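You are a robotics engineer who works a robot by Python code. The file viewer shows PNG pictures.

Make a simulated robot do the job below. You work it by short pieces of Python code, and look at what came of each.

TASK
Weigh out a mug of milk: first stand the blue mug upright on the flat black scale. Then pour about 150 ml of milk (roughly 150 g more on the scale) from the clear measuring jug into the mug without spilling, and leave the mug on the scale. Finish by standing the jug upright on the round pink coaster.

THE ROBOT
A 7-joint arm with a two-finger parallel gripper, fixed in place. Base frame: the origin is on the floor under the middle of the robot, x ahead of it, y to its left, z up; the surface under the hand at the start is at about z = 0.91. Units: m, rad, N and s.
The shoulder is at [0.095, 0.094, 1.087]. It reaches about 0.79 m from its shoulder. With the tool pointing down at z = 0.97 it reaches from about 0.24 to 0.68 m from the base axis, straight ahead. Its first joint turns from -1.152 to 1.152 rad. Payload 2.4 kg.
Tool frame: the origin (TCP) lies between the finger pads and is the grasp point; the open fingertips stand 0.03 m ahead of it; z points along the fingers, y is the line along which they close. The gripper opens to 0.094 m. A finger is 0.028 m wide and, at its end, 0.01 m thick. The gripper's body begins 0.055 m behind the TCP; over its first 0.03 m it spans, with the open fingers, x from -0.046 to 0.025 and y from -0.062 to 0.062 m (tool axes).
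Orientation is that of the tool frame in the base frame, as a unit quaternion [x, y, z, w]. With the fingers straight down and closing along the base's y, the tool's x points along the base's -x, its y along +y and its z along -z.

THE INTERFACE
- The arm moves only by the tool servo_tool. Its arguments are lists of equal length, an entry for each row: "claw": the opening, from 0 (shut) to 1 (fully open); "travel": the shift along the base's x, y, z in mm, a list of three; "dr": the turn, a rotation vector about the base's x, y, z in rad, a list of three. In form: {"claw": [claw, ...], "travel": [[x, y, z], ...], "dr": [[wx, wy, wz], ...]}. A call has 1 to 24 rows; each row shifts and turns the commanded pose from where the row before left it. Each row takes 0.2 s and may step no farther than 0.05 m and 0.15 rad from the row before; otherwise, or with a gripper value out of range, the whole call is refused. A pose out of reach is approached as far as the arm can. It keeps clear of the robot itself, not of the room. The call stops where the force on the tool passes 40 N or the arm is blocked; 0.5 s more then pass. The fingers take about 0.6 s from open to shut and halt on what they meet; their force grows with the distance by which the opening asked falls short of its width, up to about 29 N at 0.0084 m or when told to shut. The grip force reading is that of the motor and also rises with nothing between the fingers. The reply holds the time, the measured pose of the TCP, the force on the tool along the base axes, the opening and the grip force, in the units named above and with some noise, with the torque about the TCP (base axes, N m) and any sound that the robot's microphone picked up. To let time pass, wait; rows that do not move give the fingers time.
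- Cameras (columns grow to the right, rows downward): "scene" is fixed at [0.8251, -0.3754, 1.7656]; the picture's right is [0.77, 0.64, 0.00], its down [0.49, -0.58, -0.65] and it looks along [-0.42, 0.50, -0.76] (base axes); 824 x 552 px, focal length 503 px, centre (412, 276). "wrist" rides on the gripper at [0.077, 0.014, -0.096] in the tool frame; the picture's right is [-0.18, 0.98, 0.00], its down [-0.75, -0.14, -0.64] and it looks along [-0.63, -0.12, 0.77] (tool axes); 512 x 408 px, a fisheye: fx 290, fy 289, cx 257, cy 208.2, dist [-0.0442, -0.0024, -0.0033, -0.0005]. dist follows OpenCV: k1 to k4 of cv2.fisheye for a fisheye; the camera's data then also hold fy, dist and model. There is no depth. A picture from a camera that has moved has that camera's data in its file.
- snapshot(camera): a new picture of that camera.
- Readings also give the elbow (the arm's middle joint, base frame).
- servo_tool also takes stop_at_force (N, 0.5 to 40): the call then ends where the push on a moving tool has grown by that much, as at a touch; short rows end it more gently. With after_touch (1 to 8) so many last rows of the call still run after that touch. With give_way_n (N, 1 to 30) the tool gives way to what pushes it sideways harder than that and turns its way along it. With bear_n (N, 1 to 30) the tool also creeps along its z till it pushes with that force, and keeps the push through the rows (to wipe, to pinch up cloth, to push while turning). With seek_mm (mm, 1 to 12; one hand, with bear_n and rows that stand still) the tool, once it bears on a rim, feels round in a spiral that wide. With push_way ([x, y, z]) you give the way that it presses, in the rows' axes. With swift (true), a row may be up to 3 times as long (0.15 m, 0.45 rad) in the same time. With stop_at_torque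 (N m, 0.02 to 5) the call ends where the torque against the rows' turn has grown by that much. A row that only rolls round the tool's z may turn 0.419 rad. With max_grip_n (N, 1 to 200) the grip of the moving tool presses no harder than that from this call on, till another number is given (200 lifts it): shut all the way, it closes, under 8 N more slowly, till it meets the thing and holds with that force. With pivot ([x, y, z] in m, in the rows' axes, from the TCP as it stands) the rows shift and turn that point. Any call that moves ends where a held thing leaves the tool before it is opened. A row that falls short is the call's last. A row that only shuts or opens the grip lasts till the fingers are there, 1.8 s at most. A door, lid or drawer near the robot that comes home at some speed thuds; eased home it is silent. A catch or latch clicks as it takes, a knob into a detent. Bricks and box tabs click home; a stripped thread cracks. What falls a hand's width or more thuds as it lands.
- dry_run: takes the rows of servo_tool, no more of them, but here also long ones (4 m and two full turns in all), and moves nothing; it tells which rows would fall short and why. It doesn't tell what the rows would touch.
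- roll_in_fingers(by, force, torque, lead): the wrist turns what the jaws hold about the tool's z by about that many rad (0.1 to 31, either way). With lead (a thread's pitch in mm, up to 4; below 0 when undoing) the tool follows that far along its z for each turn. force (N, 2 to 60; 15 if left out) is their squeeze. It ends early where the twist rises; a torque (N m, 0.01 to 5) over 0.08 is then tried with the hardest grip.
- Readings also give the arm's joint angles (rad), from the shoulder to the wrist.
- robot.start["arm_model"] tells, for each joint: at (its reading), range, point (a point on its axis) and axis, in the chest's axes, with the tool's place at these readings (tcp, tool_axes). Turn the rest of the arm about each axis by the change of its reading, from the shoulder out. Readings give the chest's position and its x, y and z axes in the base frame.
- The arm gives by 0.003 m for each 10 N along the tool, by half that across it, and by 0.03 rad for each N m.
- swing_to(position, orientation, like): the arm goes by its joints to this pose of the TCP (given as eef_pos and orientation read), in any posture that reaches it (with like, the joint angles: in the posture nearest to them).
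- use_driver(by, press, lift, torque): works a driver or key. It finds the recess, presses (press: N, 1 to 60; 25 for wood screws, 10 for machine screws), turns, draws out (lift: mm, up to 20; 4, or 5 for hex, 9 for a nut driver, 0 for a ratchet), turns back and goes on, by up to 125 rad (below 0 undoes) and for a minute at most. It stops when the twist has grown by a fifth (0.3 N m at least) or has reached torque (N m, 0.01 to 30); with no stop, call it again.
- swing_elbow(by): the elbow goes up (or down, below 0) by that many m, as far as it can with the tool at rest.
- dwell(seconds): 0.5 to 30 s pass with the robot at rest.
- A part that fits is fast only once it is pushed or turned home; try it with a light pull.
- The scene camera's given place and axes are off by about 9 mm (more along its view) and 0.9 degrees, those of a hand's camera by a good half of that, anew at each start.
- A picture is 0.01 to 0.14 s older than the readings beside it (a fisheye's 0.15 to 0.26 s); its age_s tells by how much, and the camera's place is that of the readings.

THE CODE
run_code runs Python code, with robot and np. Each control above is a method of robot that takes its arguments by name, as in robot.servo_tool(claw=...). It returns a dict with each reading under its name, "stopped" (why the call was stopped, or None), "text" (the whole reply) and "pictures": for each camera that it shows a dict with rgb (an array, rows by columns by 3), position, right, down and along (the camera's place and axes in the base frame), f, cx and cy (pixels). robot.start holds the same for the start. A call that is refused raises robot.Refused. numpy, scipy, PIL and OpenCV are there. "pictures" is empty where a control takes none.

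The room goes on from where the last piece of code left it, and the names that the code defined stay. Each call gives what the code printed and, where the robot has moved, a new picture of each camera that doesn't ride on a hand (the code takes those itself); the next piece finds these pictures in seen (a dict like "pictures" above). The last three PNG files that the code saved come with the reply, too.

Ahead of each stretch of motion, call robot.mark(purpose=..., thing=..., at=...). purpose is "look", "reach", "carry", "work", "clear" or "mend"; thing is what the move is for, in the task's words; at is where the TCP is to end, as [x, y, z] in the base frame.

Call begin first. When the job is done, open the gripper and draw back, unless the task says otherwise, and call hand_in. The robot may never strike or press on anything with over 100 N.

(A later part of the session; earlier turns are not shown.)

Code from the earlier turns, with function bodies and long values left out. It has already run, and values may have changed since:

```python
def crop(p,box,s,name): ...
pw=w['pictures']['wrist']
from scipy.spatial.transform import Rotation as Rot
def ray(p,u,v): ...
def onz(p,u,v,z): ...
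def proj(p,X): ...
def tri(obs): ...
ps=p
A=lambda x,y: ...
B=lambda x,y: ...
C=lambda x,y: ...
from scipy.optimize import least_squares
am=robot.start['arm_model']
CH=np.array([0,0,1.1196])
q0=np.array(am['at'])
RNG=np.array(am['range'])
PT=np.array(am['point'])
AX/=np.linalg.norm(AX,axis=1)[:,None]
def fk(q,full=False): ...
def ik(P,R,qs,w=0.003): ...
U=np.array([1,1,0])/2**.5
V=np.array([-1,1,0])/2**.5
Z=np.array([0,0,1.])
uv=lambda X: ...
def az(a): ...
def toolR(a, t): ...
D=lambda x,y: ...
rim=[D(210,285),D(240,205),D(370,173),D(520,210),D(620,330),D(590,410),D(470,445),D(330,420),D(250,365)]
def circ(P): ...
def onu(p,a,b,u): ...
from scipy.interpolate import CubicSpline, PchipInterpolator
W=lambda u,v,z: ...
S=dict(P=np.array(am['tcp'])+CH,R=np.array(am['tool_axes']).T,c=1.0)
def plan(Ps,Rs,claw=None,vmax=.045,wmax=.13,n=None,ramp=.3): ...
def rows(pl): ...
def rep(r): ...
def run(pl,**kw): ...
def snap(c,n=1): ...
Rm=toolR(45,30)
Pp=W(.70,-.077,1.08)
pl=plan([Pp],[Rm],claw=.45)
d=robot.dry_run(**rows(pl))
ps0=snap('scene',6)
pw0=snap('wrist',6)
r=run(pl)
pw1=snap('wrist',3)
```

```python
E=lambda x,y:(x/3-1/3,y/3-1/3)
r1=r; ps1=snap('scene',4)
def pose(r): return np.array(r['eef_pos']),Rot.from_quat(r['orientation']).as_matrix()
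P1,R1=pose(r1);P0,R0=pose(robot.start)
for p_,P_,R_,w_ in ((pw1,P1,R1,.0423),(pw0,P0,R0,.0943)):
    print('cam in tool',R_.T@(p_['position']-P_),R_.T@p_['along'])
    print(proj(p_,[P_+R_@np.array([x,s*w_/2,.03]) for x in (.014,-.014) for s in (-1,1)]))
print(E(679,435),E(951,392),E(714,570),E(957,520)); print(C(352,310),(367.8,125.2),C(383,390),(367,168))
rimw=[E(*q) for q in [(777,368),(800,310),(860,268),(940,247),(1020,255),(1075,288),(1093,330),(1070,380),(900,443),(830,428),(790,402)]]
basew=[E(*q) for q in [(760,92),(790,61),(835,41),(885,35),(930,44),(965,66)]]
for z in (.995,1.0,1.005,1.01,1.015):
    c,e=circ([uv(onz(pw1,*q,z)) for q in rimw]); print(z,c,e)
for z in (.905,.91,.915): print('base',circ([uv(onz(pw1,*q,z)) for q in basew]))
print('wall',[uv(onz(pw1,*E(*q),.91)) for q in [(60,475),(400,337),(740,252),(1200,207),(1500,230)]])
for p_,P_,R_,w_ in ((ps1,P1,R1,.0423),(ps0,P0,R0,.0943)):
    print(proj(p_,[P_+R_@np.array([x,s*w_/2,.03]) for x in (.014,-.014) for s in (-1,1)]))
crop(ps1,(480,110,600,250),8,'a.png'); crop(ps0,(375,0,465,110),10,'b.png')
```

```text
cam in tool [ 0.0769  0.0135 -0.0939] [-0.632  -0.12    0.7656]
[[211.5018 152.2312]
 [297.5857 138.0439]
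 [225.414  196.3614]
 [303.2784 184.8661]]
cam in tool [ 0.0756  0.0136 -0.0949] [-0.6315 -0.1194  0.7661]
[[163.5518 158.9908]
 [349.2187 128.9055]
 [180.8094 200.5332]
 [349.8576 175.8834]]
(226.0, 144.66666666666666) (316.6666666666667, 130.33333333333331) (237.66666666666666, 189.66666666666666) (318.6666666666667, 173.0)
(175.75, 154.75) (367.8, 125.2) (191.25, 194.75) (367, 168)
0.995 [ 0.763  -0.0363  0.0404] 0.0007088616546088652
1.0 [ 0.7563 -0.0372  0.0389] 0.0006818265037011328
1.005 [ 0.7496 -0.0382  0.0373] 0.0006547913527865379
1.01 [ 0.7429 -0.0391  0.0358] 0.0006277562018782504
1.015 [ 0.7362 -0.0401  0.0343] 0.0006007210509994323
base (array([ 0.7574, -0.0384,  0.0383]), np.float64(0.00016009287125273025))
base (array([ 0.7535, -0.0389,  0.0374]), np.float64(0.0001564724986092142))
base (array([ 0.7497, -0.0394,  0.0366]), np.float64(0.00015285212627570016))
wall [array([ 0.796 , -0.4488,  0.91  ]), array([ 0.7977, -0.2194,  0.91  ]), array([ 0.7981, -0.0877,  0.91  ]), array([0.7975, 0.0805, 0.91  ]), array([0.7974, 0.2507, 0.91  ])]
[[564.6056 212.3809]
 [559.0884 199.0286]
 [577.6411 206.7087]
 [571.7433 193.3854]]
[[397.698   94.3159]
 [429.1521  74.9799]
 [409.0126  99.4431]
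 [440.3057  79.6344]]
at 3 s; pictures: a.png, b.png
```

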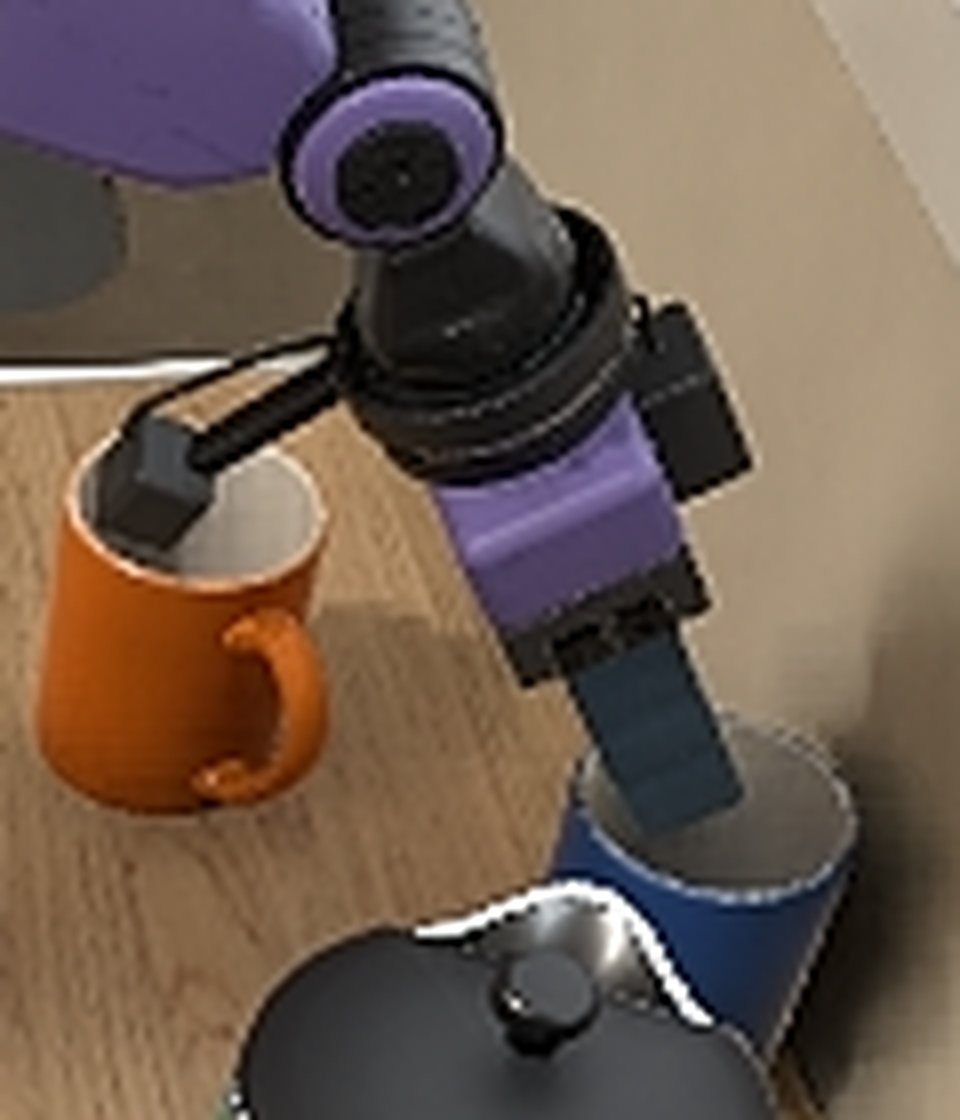

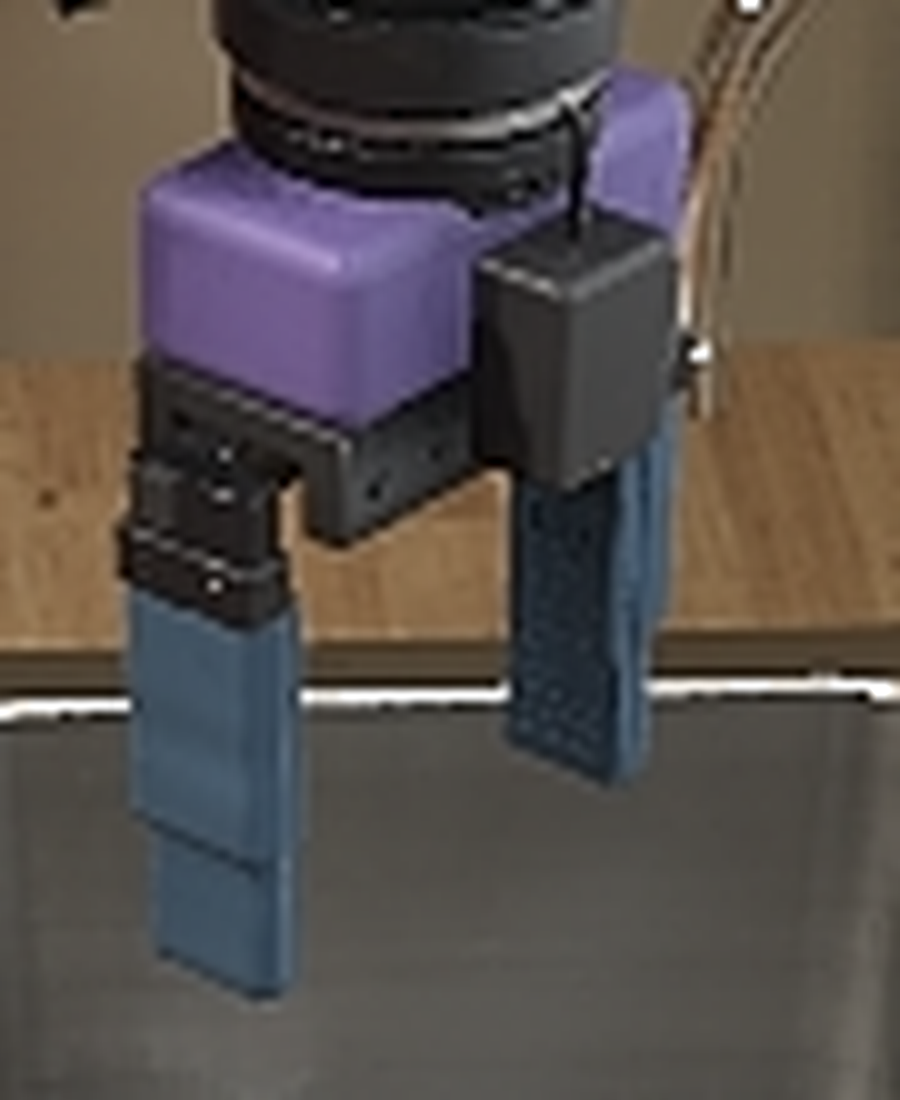

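```python
def corr(p,x):
    M=np.stack([p['right'],p['down'],p['along']],1); M2=M@Rot.from_rotvec(x[3:]).as_matrix()
    q=dict(p); q['position']=np.array(p['position'])+M@x[:3]; q['right'],q['down'],q['along']=M2.T; return q
cr=lambda ox,oy,s:(lambda x,y:(ox+(x+.5)/s-.5,oy+(y+.5)/s-.5))
F0=cr(375,0,10);F1=cr(480,110,8);G=cr(300,80,5);J0=cr(385,150,10);JW=cr(210,25,8)
CT=np.array([.077,.014,-.096])
def toolof(p,R): return np.array(p['position'])-R@CT
P0c=toolof(pw0,R0);P1c=toolof(pw1,R1); print(P0c,P1c,S['P'])
views=dict(s=ps0,w0=pw0,w1=pw1)
T0=lambda *a:P0c+R0@np.array(a);T1=lambda *a:P1c+R1@np.array(a)
known=[('w1',T1(.014,-.0212,.03),E(679,435),1.),('w1',T1(.014,.0212,.03),E(951,392),1.),('w1',T1(-.014,-.0212,.03),E(714,570),2.),('w1',T1(-.014,.0212,.03),E(957,520),3.),
('w0',T0(.014,-.047,.03),C(352,310),1.),('w0',T0(.014,.047,.03),G(341,228),1.),('w0',T0(-.014,-.047,.03),C(383,390),2.),('w0',T0(-.014,.047,.03),G(338,455),2.),
('s',T0(.014,-.056,.028),F0(153,952),1.),('s',T0(-.014,-.047,.03),F0(295,985),1.),('s',T0(.014,.047,.03),F0(505,740),.7),('s',T0(-.014,.047,.03),F0(608,785),.7),
('s',T1(.014,-.028,.029),F1(647,838),.7),('s',T1(-.014,-.028,.029),F1(745,797),.7)]
pts=dict(t1=[('s',A(103,526)),('w0',C(324,108))],t2=[('s',A(105,595)),('w0',C(295,162))],lever=[('s',A(560,805)),('w0',C(417,427))],tare=[('s',B(204,253)),('w0',C(180,417))],
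 mark=[('s',D(357,233)),('w1',E(1062,307))],tsp=[('s',A(215,596)),('w0',C(291,298))])
circs=dict(blue=([.555,.5,1.005,.0375],[('s',q) for q in rim]+[('w1',q) for q in rimw]+[('w0',G(*q)) for q in [(390,622),(345,645),(313,700),(330,745),(380,762),(440,748)]]),
 orange=([.37,.516,1.005,.0375],[('s',A(*q)) for q in [(636,250),(655,221),(700,214),(745,230),(762,260),(745,285),(705,291),(660,280)]]+[('w0',G(*q)) for q in [(405,205),(440,160),(500,142),(565,170),(594,240),(575,305)]]+[('w1',E(*q)) for q in [(1450,45),(1465,90),(1500,125)]]),
 coaster=([.402,.214,.914,.045],[('s',A(*q)) for q in [(337,668),(360,626),(416,608),(475,627),(498,670),(475,715),(420,731),(360,713)]]+[('w0',C(*q)) for q in [(387,289),(402,260),(435,250),(470,263),(483,292),(468,322),(435,332),(400,319)]]))
def bundle(verbose=True):
    pn=list(pts);cn=list(circs)
    x0=np.r_[np.zeros(12),np.concatenate([tri([(views[v],*q) for v,q in pts[k]])[0] for k in pn]),np.concatenate([circs[k][0] for k in cn])]
    def f(x):
        vs={k:corr(p,x[:6] if k[0]=='s' else x[6:12]) for k,p in views.items()}
        res=[x[:3]/[.007,.007,.012],x[3:6]/.012,x[6:9]/.004,x[9:12]/.007]
        for v,X,q,sg in known: res.append((proj(vs[v],X)[0]-q)/sg)
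        for i,k in enumerate(pn):
            for v,q in pts[k]: res.append((proj(vs[v],x[12+3*i:15+3*i])[0]-q)/.8)
        o=12+3*len(pn)
        for i,k in enumerate(cn):
            c=x[o+4*i:o+4*i+4]
            for v,q in circs[k][1]:
                X=onz(vs[v],*q,c[2]); a=np.arctan2(X[1]-c[1],X[0]-c[0])
                Y=proj(vs[v],[c[:3]+c[3]*np.array([np.cos(b),np.sin(b),0]) for b in (a,a+.01)]); t=Y[1]-Y[0];t/=np.linalg.norm(t); e=np.array(q)-Y[0]
                res.append([(t[0]*e[1]-t[1]*e[0])/.9])
        return np.concatenate(res)
    r=least_squares(f,x0,x_scale=.01,loss='soft_l1',f_scale=2); x=r.x;o=12+3*len(pn)
    out={k:x[12+3*i:15+3*i] for i,k in enumerate(pn)}; out.update({k:x[o+4*i:o+4*i+4] for i,k in enumerate(cn)})
    if verbose:
        print('scene',x[:6],'wrist',x[6:12],'rms',np.sqrt(np.mean(r.fun**2)),'max',np.abs(r.fun).max(),np.abs(r.fun).argmax())
        for k,v in out.items(): print(k,v,uv(v[:3]))
    return x[:6],x[6:12],out
xs,xw,out=bundle()
cs=corr(ps0,xs);c1=corr(pw1,xw);c0=corr(pw0,xw)
for z in (.905,.91,.915): print('base',circ([uv(onz(c1,*q,z)) for q in basew]))
print('wall',[uv(onz(c1,*E(*q),.91)) for q in [(60,475),(740,252),(1500,230)]],uv(onz(cs,*D(270,60),.91)),uv(onz(c0,*G(700,300),.91)))
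```

```text
[0.2567 0.3234 1.2938] [0.5496 0.4426 1.0811] [0.5494 0.4405 1.08  ]
scene [-0.0024 -0.0052  0.0019 -0.0083  0.0146 -0.0047] wrist [-0.0091  0.0017  0.0058 -0.001   0.0061  0.0001] rms 0.5880869438220953 max 2.2668562090511015 6
t1 [0.2163 0.1691 0.9301] [ 0.2725 -0.0333  0.9301]
t2 [0.2542 0.1311 0.9306] [ 0.2725 -0.0871  0.9306]
lever [0.5385 0.1643 0.9507] [ 0.4969 -0.2646  0.9507]
tare [ 0.4875 -0.1261  0.9314] [ 0.2555 -0.4339  0.9314]
mark [0.5428 0.5238 0.9927] [ 0.7542 -0.0134  0.9927]
tsp [0.347  0.1217 1.005 ] [ 0.3314 -0.1593  1.005 ]
blue [0.5654 0.4986 1.0055 0.0371] [ 0.7524 -0.0472  1.0055]
orange [0.3836 0.5169 1.0034 0.0384] [0.6368 0.0943 1.0034]
coaster [0.4121 0.2127 0.9152 0.0443] [ 0.4418 -0.1411  0.9152]
base (array([ 0.7614, -0.047 ,  0.0381]), np.float64(0.00015551044945702475))
base (array([ 0.7576, -0.0476,  0.0373]), np.float64(0.0001519739632343392))
base (array([ 0.7537, -0.0481,  0.0364]), np.float64(0.00014843747706039245))
wall [array([ 0.8015, -0.4542,  0.91  ]), array([ 0.8022, -0.0959,  0.91  ]), array([0.8003, 0.2421, 0.91  ])] [0.7984 0.132  0.91  ] [0.8003 0.1484 0.91  ]
at 3 s; pictures: none, as the robot has not moved
```

```python
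def addgrip(pl,c,n=1):
    P,R,cl=pl
    return np.r_[P,[P[-1]]*n],Rot.concatenate([R]+[R[-1]]*n),np.r_[cl,[c]*n]
Pg=W(.750,-.081,.998)
robot.mark(purpose='reach',thing='blue mug',at=Pg.tolist())
r=run(addgrip(plan([Pg],[Rm],n=6),0.0))
r2=r;pw2=snap('wrist');pw2=snap('wrist',2); crop(pw2,(0,0,512,408),3,'a.png'); ps2=snap('scene',3); crop(ps2,(500,140,620,280),8,'b.png')
```

```text
t 5.1 stop None uvz [ 0.7505 -0.0788  0.9992] err mm [-1.2057  1.8456  1.2   ] rot err [-0.0022  0.0033  0.0031] 
 F [0.9, 0.5, -0.1] T [-0.06, 0.05, 0.01] w 0.0003 g 19.8 q [-0.51, -0.194, 1.04, 0.902, 0.066, 0.682, -0.126]
at 5 s; pictures: scene, a.png, b.png
```

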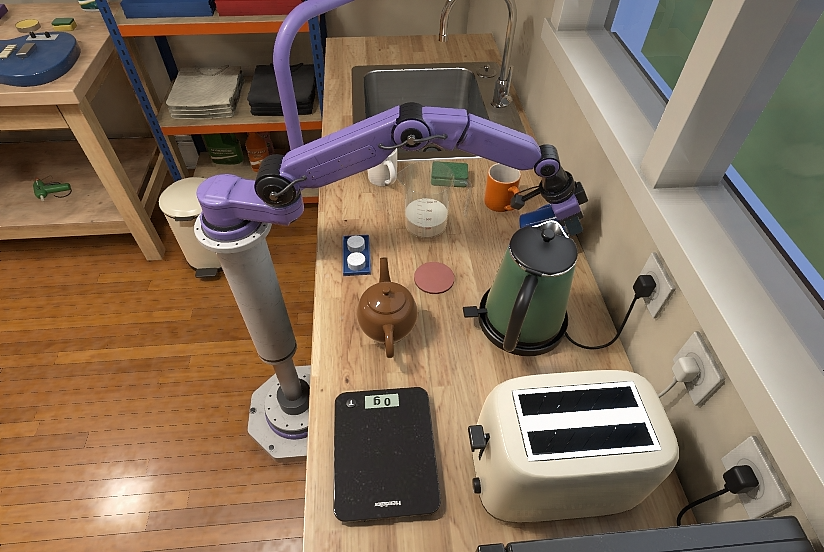

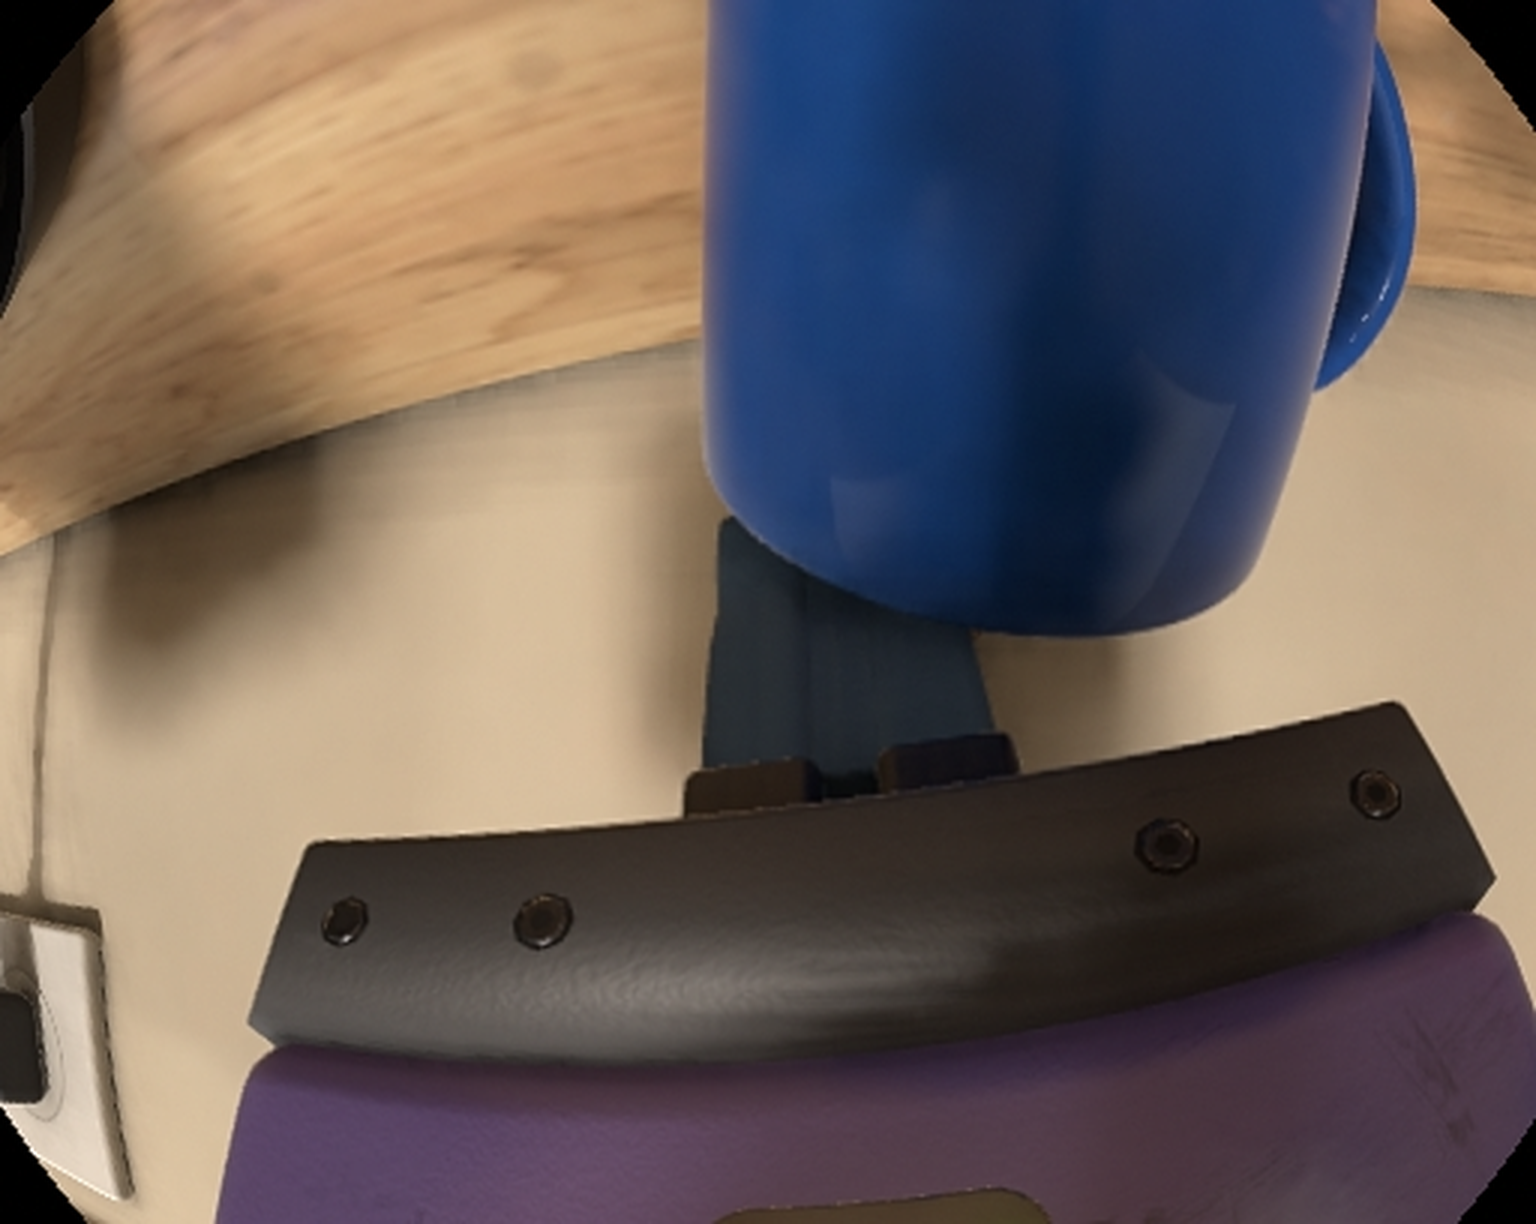

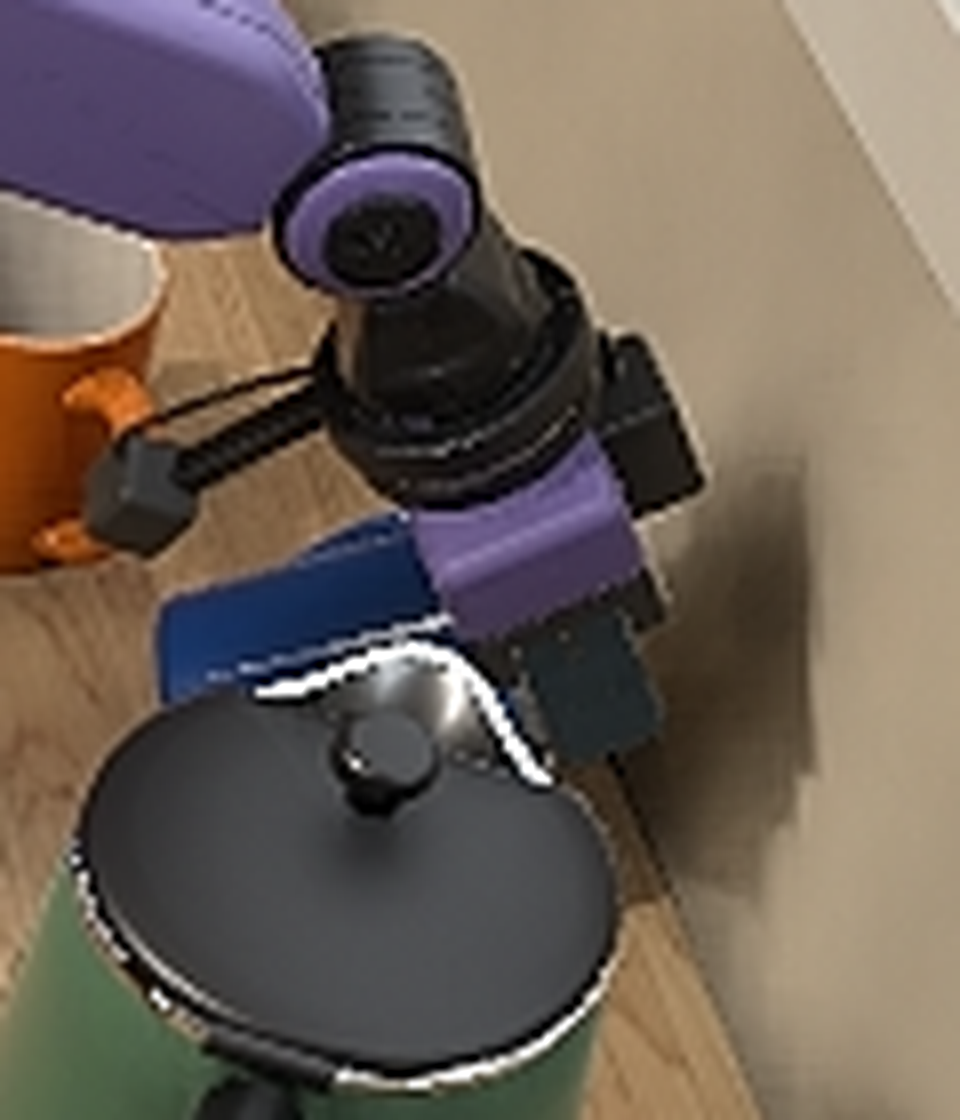

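```python
print(r2['text'])
pw2b=snap('wrist',3); ps2b=snap('scene',4)
print(np.abs(pw2b['rgb'].astype(int)-pw2['rgb']).mean())
c2=corr(pw2b,xw)
sil=[(c2,E(*q)) for q in [(709,20),(704,200),(703,400),(1376,20),(1355,200),(1312,390),(1270,530)]]+[(cs,cr(500,140,8)(*q)) for q in [(180,598),(280,563)]]
def f(x):
    a=W(np.cos(x[2])*np.cos(x[3]),np.sin(x[2])*np.cos(x[3]),np.sin(x[3])); c=W(.7,x[0],x[1]); o_=[]
    for p_,q in sil:
        o,d=ray(p_,*q); n=np.cross(d,a); o_.append(abs((o-c)@n)/np.linalg.norm(n)-.0385)
    return o_
rr=least_squares(f,[-.05,.95,0,0]); print(rr.x,rr.fun)
g=dict(pw2b); g['rgb']=(255*(pw2b['rgb']/255.)**.6).astype(np.uint8); crop(g,(150,0,512,300),4,'a.png')
g=dict(ps2b); g['rgb']=(255*(ps2b['rgb']/255.)**.6).astype(np.uint8); crop(g,(505,185,600,260),12,'b.png')
```

```text
time_s: 5.1
eef_pos: [0.5864, 0.4749, 0.9992]
orientation: [-0.371, 0.892, 0.099, 0.237]
contact_force: [0.9, 0.5, -0.1]
ft_torque: [-0.06, 0.05, 0.01]
width: 0.0003
grasp_force: 19.8
joint angles: [-0.51, -0.194, 1.04, 0.902, 0.066, 0.682, -0.126]
elbow: [0.3204, 0.2367, 1.2442]
joints allow a turn about the tool's z of: [3.316, -2.967]
chest position: [-0.0001, 0.0004, 1.1196]
chest axes: [[1.0, 0.0, 0.0], [0.0, 1.0, 0.0], [0.0, 0.0, 1.0]]
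1.695593341503268
[-0.045   0.9591 -0.2575  0.5671] [ 0.      0.0001 -0.0001  0.0005  0.0001 -0.0002 -0.0002 -0.0007  0.0005]
at 5 s; pictures: a.png, b.png
```

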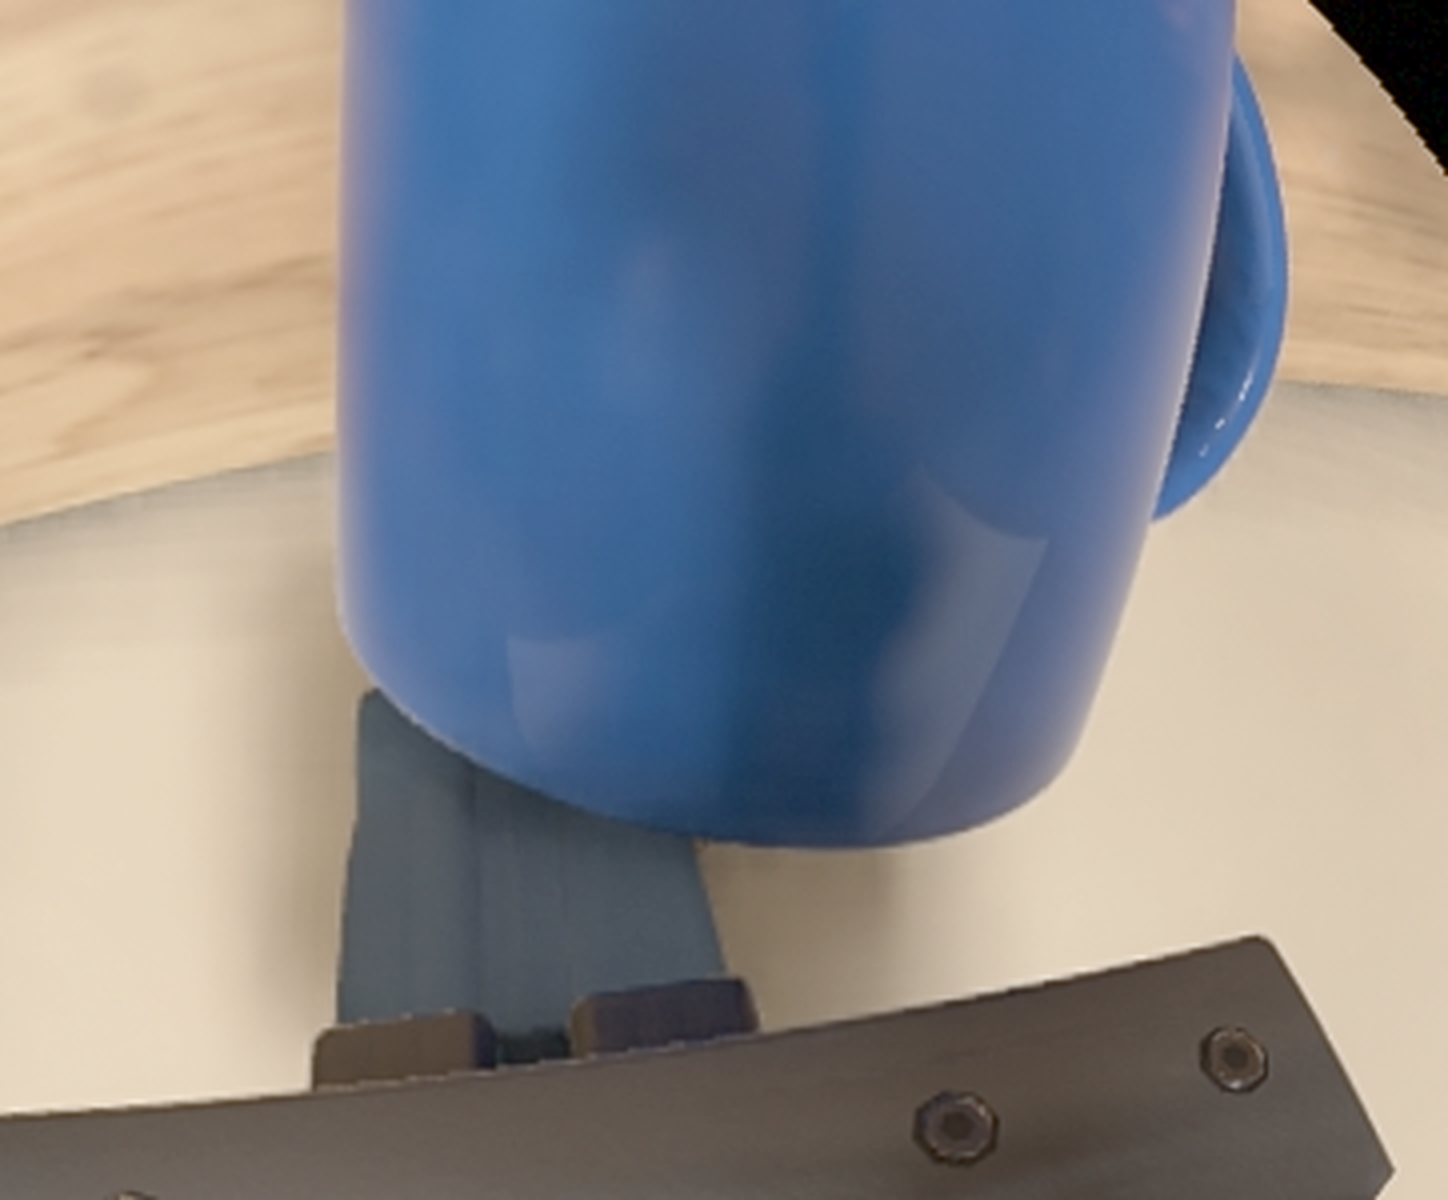

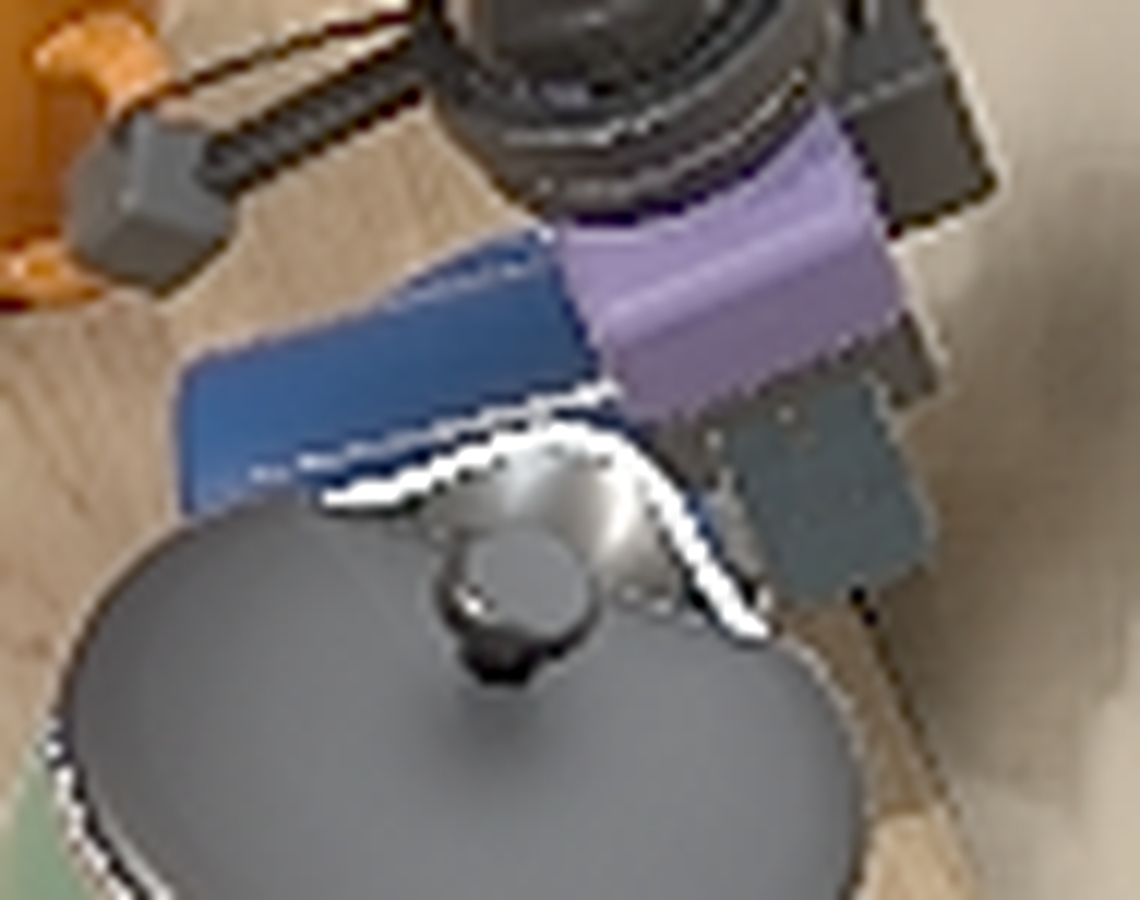

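```python
H4=cr(150,0,4);H12=cr(505,185,12)
rim2=[(c2,H4(*q)) for q in [(350,650),(400,710),(470,765),(560,808),(690,838),(830,848),(960,832),(1040,795)]]
base2=[(cs,H12(*q)) for q in [(174,420),(180,500)]]
sil2=[(c2,H4(*q)) for q in [(345,20),(339,250),(337,550),(1233,20),(1206,280),(1150,520),(1095,700)]]+[(cs,H12(*q)) for q in [(230,348),(350,312)]]
th=np.linspace(0,2*np.pi,1441)
def mugc(x):
    a=W(np.cos(x[3])*np.cos(x[4]),np.sin(x[3])*np.cos(x[4]),np.sin(x[4])); c=W(*x[:3]); e1=np.cross(Z,a);e1/=np.linalg.norm(e1);e2=np.cross(a,e1); return c,a,e1,e2
def planehit(o,d,c,a): return o+d*((c-o)@a)/(d@a)
def f(x):
    c,a,e1,e2=mugc(x); Rr=x[5];o_=[]
    for p_,q in sil2:
        o,d=ray(p_,*q); n=np.cross(d,a); o_.append((abs((o-c)@n)/np.linalg.norm(n)-Rr)*(1 if p_ is c2 else .3))
    for p_,q in rim2:
        o,d=ray(p_,*q); o_.append((np.linalg.norm(planehit(o,d,c,a)-c)-Rr+.0005)*.7)
    for p_,q in base2:
        Y=proj(p_,c-a*.094+(Rr-.002)*(np.outer(np.cos(th),e1)+np.outer(np.sin(th),e2))); m=np.abs(Y[:,1]-q[1])<1
        o_.append((Y[m,0].min()-q[0])*.0023*.2 if m.any() else .01)
    o_.append((Rr-.0385)*.5)
    return o_
rr=least_squares(f,[.745,-.058,.99,-.25,.56,.0385],diff_step=1e-3); print(rr.x,np.degrees(rr.x[3:5]),np.array(rr.fun)*1000)
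c,a,e1,e2=mugc(rr.x); Rr=rr.x[5]
print('low base point',uv(c-a*.094-e2*(Rr-.001)))
P2,R2=pose(r2);P2c=toolof(pw2b,R2)
for t in range(0,360,20):
    X=c+(Rr-.0015)*(np.cos(np.radians(t))*e1+np.sin(np.radians(t))*e2); print(t,uv(X),'tool',R2.T@(X-P2c)*1000)
print(R2.T@a)
```

```text
[ 0.7445 -0.0558  0.9855 -0.2461  0.5413  0.039 ] [-14.1002  31.0168] [-0.1752 -0.0253  0.0987  0.0321  0.1756  0.0698  0.2159 -0.1495 -0.0978  0.0831 -0.1605  0.2967  0.5098  0.0011 -0.4151 -0.4436 -0.1032 -0.1566
 -0.1945  0.2605]
low base point [ 0.6854 -0.041   0.9045]
0 [ 0.7537 -0.0194  0.9855] tool [ 4.2246 60.2606 14.2397]
20 [ 0.7467 -0.02    0.9965] tool [ 4.8092 59.707   1.2336]
40 [ 0.7395 -0.0249  1.0062] tool [  6.2903  54.8344 -10.7609]
60 [ 0.7329 -0.0336  1.0133] tool [  8.4895  46.2305 -20.2972]
80 [ 0.7277 -0.0449  1.0172] tool [ 11.1414  34.933  -26.2251]
100 [ 0.7245 -0.0575  1.0172] tool [ 13.9262  22.3046 -27.8296]
120 [ 0.7237 -0.0699  1.0133] tool [ 16.5079   9.8685 -24.9171]
140 [ 0.7255 -0.0807  1.0062] tool [ 18.5753  -0.8754 -17.839 ]
160 [ 0.7295 -0.0884  0.9965] tool [19.8789 -8.6312 -7.4489]
180 [ 0.7354 -0.0922  0.9855] tool [ 20.2614 -12.4634   5.    ]
200 [ 0.7424 -0.0916  0.9745] tool [ 19.6769 -11.9098  18.006 ]
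220 [ 0.7496 -0.0867  0.9648] tool [18.1957 -7.0372 30.0006]
240 [ 0.7562 -0.0781  0.9576] tool [15.9965  1.5667 39.5369]
260 [ 0.7614 -0.0668  0.9538] tool [13.3447 12.8642 45.4648]
280 [ 0.7646 -0.0542  0.9538] tool [10.5599 25.4926 47.0692]
300 [ 0.7653 -0.0417  0.9576] tool [ 7.9781 37.9287 44.1568]
320 [ 0.7636 -0.031   0.9648] tool [ 5.9108 48.6726 37.0786]
340 [ 0.7595 -0.0232  0.9745] tool [ 4.6072 56.4284 26.6885]
[-0.9769 -0.211  -0.0349]
at 5 s; pictures: none, as the robot has not moved
```

```python
import time
# roll of the handle about the mug's axis
for ph in (-20,-30,-40,-50,-60):
    X=c-a*.04+.068*(np.cos(np.radians(ph))*e1+np.sin(np.radians(ph))*e2); print(ph,proj(c2,X)[0],proj(cs,X)[0])
print(H4(1288,280),H12(520,232))
print('orange handle',uv(onz(cs,*A(762,345),.965)))
cM,aM,e1M,e2M=c.copy(),a.copy(),e1.copy(),e2.copy()
def simulate(trajs,mu_t,mu_f,ph,T=1.9,dt=2e-4):
    N=len(trajs);m=.22;Ib=np.array([3.4e-4,3.9e-4,3.3e-4]);com=np.array([.004,0,.042])
    R=np.array([np.stack([np.cos(p_)*e1M+np.sin(p_)*e2M,-np.sin(p_)*e1M+np.cos(p_)*e2M,aM],1) for p_ in ph])
    x=(cM-aM*.094+Z*.0057+U*.004)+R@com; v=np.zeros((N,3));w=np.zeros((N,3))
    t_=np.linspace(0,2*np.pi,160,endpoint=False);rimb=np.stack([.037*np.cos(t_),.037*np.sin(t_),.0925+0*t_],1)-com
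    hb=np.array([[.066,0,.06],[.058,0,.03]])-com
    ns=int(T/dt);ts=np.arange(ns+1)*dt
    HP=np.stack([tr(ts)[0] for tr in trajs],1);HR=np.stack([tr(ts)[1] for tr in trajs],1);HW=np.stack([tr(ts)[2] for tr in trajs],1)
    log=[];ar=np.arange(N)
    for k in range(ns):
        ax=R[:,:,2]; dn=ax*ax[:,2:3]-Z; dn=dn+1e-6*R[:,:,0]; dn/=np.linalg.norm(dn,axis=1)[:,None]; sd=np.cross(ax,dn); b=x-R@com
        Pt=np.concatenate([np.stack([b+.038*dn,b-.038*dn,b+.038*sd,b-.038*sd,b+.094*ax+.038*dn],1),x[:,None]+hb@R.transpose(0,2,1)],1)
        pen=.91-Pt[:,:,2]; nn=np.zeros_like(Pt);nn[:,:,2]=1
        X=x[:,None]+rimb@R.transpose(0,2,1); L=(X-HP[k][:,None])@HR[k]
        sg=np.sign(L[:,:,1]);hw=HW[k][:,None]/2
        Q=np.stack([np.clip(L[:,:,0],-.014,.014),sg*np.clip(np.abs(L[:,:,1]),hw,hw+np.where(L[:,:,2]>.005,.01,.016)),np.minimum(L[:,:,2],.03)],2)
        dd=np.linalg.norm(L-Q,axis=2)
        idx=np.stack([np.where(mk,dd,1).argmin(1) for mk in ((sg>0)&(L[:,:,2]<.005),(sg<=0)&(L[:,:,2]<.005),(sg>0)&(L[:,:,2]>=.005),(sg<=0)&(L[:,:,2]>=.005))],1)
        Xs=X[ar[:,None],idx];Ls=L[ar[:,None],idx];Qs=Q[ar[:,None],idx];ds=dd[ar[:,None],idx]
        nf=((Ls-Qs)/(ds[:,:,None]+1e-9))@HR[k].transpose(0,2,1)
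        L2=Ls.copy();L2[:,:,1]+=np.sign(Ls[:,:,1])*(HW[k+1]-HW[k])[:,None]/2
        vh=(HP[k+1][:,None]+L2@HR[k+1].transpose(0,2,1)-Xs)/dt
        Pa=np.concatenate([Pt,Xs],1);na=np.concatenate([nn,nf],1);pa=np.concatenate([pen,.0018-ds],1);rel=Pa-x[:,None]
        vr=v[:,None]+np.cross(w[:,None],rel);vr[:,7:]-=vh
        vn=(vr*na).sum(2);fn=np.where(pa>0,np.maximum(8000*pa-20*vn,0),0);vt=vr-vn[:,:,None]*na;sp=np.linalg.norm(vt,axis=2)+1e-9
        mu=np.concatenate([np.repeat(mu_t[:,None],7,1),np.repeat(mu_f[:,None],4,1)],1)
        Fc=fn[:,:,None]*na-(np.minimum(mu*fn/sp,150))[:,:,None]*vt
        v=v+dt*(Fc.sum(1)/m-9.81*Z);tb=np.einsum('nji,nj->ni',R,np.cross(rel,Fc).sum(1));wb=np.einsum('nji,nj->ni',R,w)
        wb=wb+dt*(tb-np.cross(wb,Ib*wb))/Ib;w=np.einsum('nij,nj->ni',R,wb);x=x+dt*v;R=Rot.from_rotvec(w*dt).as_matrix()@R
        if k%1000==0 or k==ns-1: log.append(np.degrees(np.arccos(np.clip(R[:,2,2],-1,1))))
    return np.array(log).T,x-R@com,R
piv=W(.689,-.041,.91); con=W(.728,-.064,1.018); Ph,Rh=P2c.copy(),S['R'].copy()
def mk(ang,frac,wid,dur):
    def tr(ts):
        s=np.clip((ts-.3)/dur,0,1);s=s*s*(3-2*s)
        Ra=Rot.from_rotvec(np.outer(-np.radians(ang)*s,e1M));Rb=Rot.from_rotvec(np.outer(-np.radians(ang)*frac*s,e1M))
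        return piv+Ra.apply(con-piv)+Rb.apply(Ph-con),Rb.as_matrix()@Rh,wid*np.clip((ts-.3)/.3,0,1)
    return tr
cases=[(st,mt,mf) for st in [(32,1,0,.9),(32,.6,0,.7),(32,0,0,.6),(32,0,.036,.8)] for mt in (.3,.7) for mf in (.5,1.)]
t0=time.time()
lg,xb,Rb=simulate([mk(*c_[0]) for c_ in cases],np.array([c_[1] for c_ in cases]),np.array([c_[2] for c_ in cases]),np.radians([-40]*len(cases)))
for c_,l,x_,R_ in zip(cases,lg,xb,Rb): print(c_,l.round(0),uv(x_).round(3),round(np.degrees(np.arctan2(R_[1,0],R_[0,0]))))
print(time.time()-t0)
```

```text
-20 [431.138   72.3343] [549.9459 212.3702]
-30 [413.1759  65.7169] [551.46   216.8758]
-40 [394.5365  59.8115] [552.8439 221.5751]
-50 [375.3671  54.6588] [554.0625 226.3454]
-60 [355.8055  50.2885] [555.0838 231.0632]
(471.625, 69.625) (547.875, 203.875)
orange handle [0.6718 0.0533 0.965 ]
((32, 1, 0, 0.9), 0.3, 0.5) [59. 59. 58. 51. 41. 32. 27. 27. 27. 27. 26.] [ 0.658 -0.033  0.926] 83
((32, 1, 0, 0.9), 0.3, 1.0) [59. 59. 58. 51. 41. 32. 27. 27. 27. 27. 26.] [ 0.658 -0.033  0.926] 83
((32, 1, 0, 0.9), 0.7, 0.5) [59. 59. 58. 51. 41. 32. 27. 27. 27. 27. 26.] [ 0.657 -0.033  0.926] 83
((32, 1, 0, 0.9), 0.7, 1.0) [59. 59. 58. 51. 41. 32. 27. 27. 27. 27. 26.] [ 0.657 -0.033  0.926] 83
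((32, 0.6, 0, 0.7), 0.3, 0.5) [59. 59. 58. 48. 38. 33. 33. 33. 32. 32. 32.] [ 0.652 -0.021  0.93 ] 78
((32, 0.6, 0, 0.7), 0.3, 1.0) [59. 59. 58. 48. 38. 33. 33. 33. 32. 32. 32.] [ 0.653 -0.021  0.93 ] 78
((32, 0.6, 0, 0.7), 0.7, 0.5) [59. 59. 58. 48. 36. 30. 30. 30. 30. 30. 30.] [ 0.655 -0.027  0.928] 79
((32, 0.6, 0, 0.7), 0.7, 1.0) [59. 59. 58. 48. 36. 30. 30. 30. 30. 30. 30.] [ 0.655 -0.027  0.928] 79
((32, 0, 0, 0.6), 0.3, 0.5) [59. 59. 58. 51. 48. 48. 48. 48. 48. 48. 48.] [ 0.632 -0.005  0.938] 79
((32, 0, 0, 0.6), 0.3, 1.0) [59. 59. 58. 51. 48. 48. 48. 48. 48. 48. 48.] [ 0.633 -0.004  0.938] 78
((32, 0, 0, 0.6), 0.7, 0.5) [59. 59. 57. 50. 39. 38. 39. 39. 39. 39. 39.] [ 0.639 -0.02   0.933] 83
((32, 0, 0, 0.6), 0.7, 1.0) [59. 59. 57. 50. 40. 40. 40. 40. 39. 39. 39.] [ 0.638 -0.019  0.934] 83
((32, 0, 0.036, 0.8), 0.3, 0.5) [59. 59. 62. 53. 44. 39. 39. 39. 38. 38. 38.] [ 0.651 -0.005  0.933] 54
((32, 0, 0.036, 0.8), 0.3, 1.0) [59. 59. 62. 53. 44. 39. 38. 38. 38. 37. 36.] [ 0.651 -0.007  0.932] 59
((32, 0, 0.036, 0.8), 0.7, 0.5) [59. 59. 59. 49. 38. 29. 28. 30. 31. 31. 30.] [ 0.676 -0.051  0.929] 137
((32, 0, 0.036, 0.8), 0.7, 1.0) [59. 59. 59. 50. 39. 31. 28. 29. 31. 33. 34.] [ 0.687 -0.048  0.931] 162
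4.626433610916138
at 5 s; pictures: none, as the robot has not moved
```

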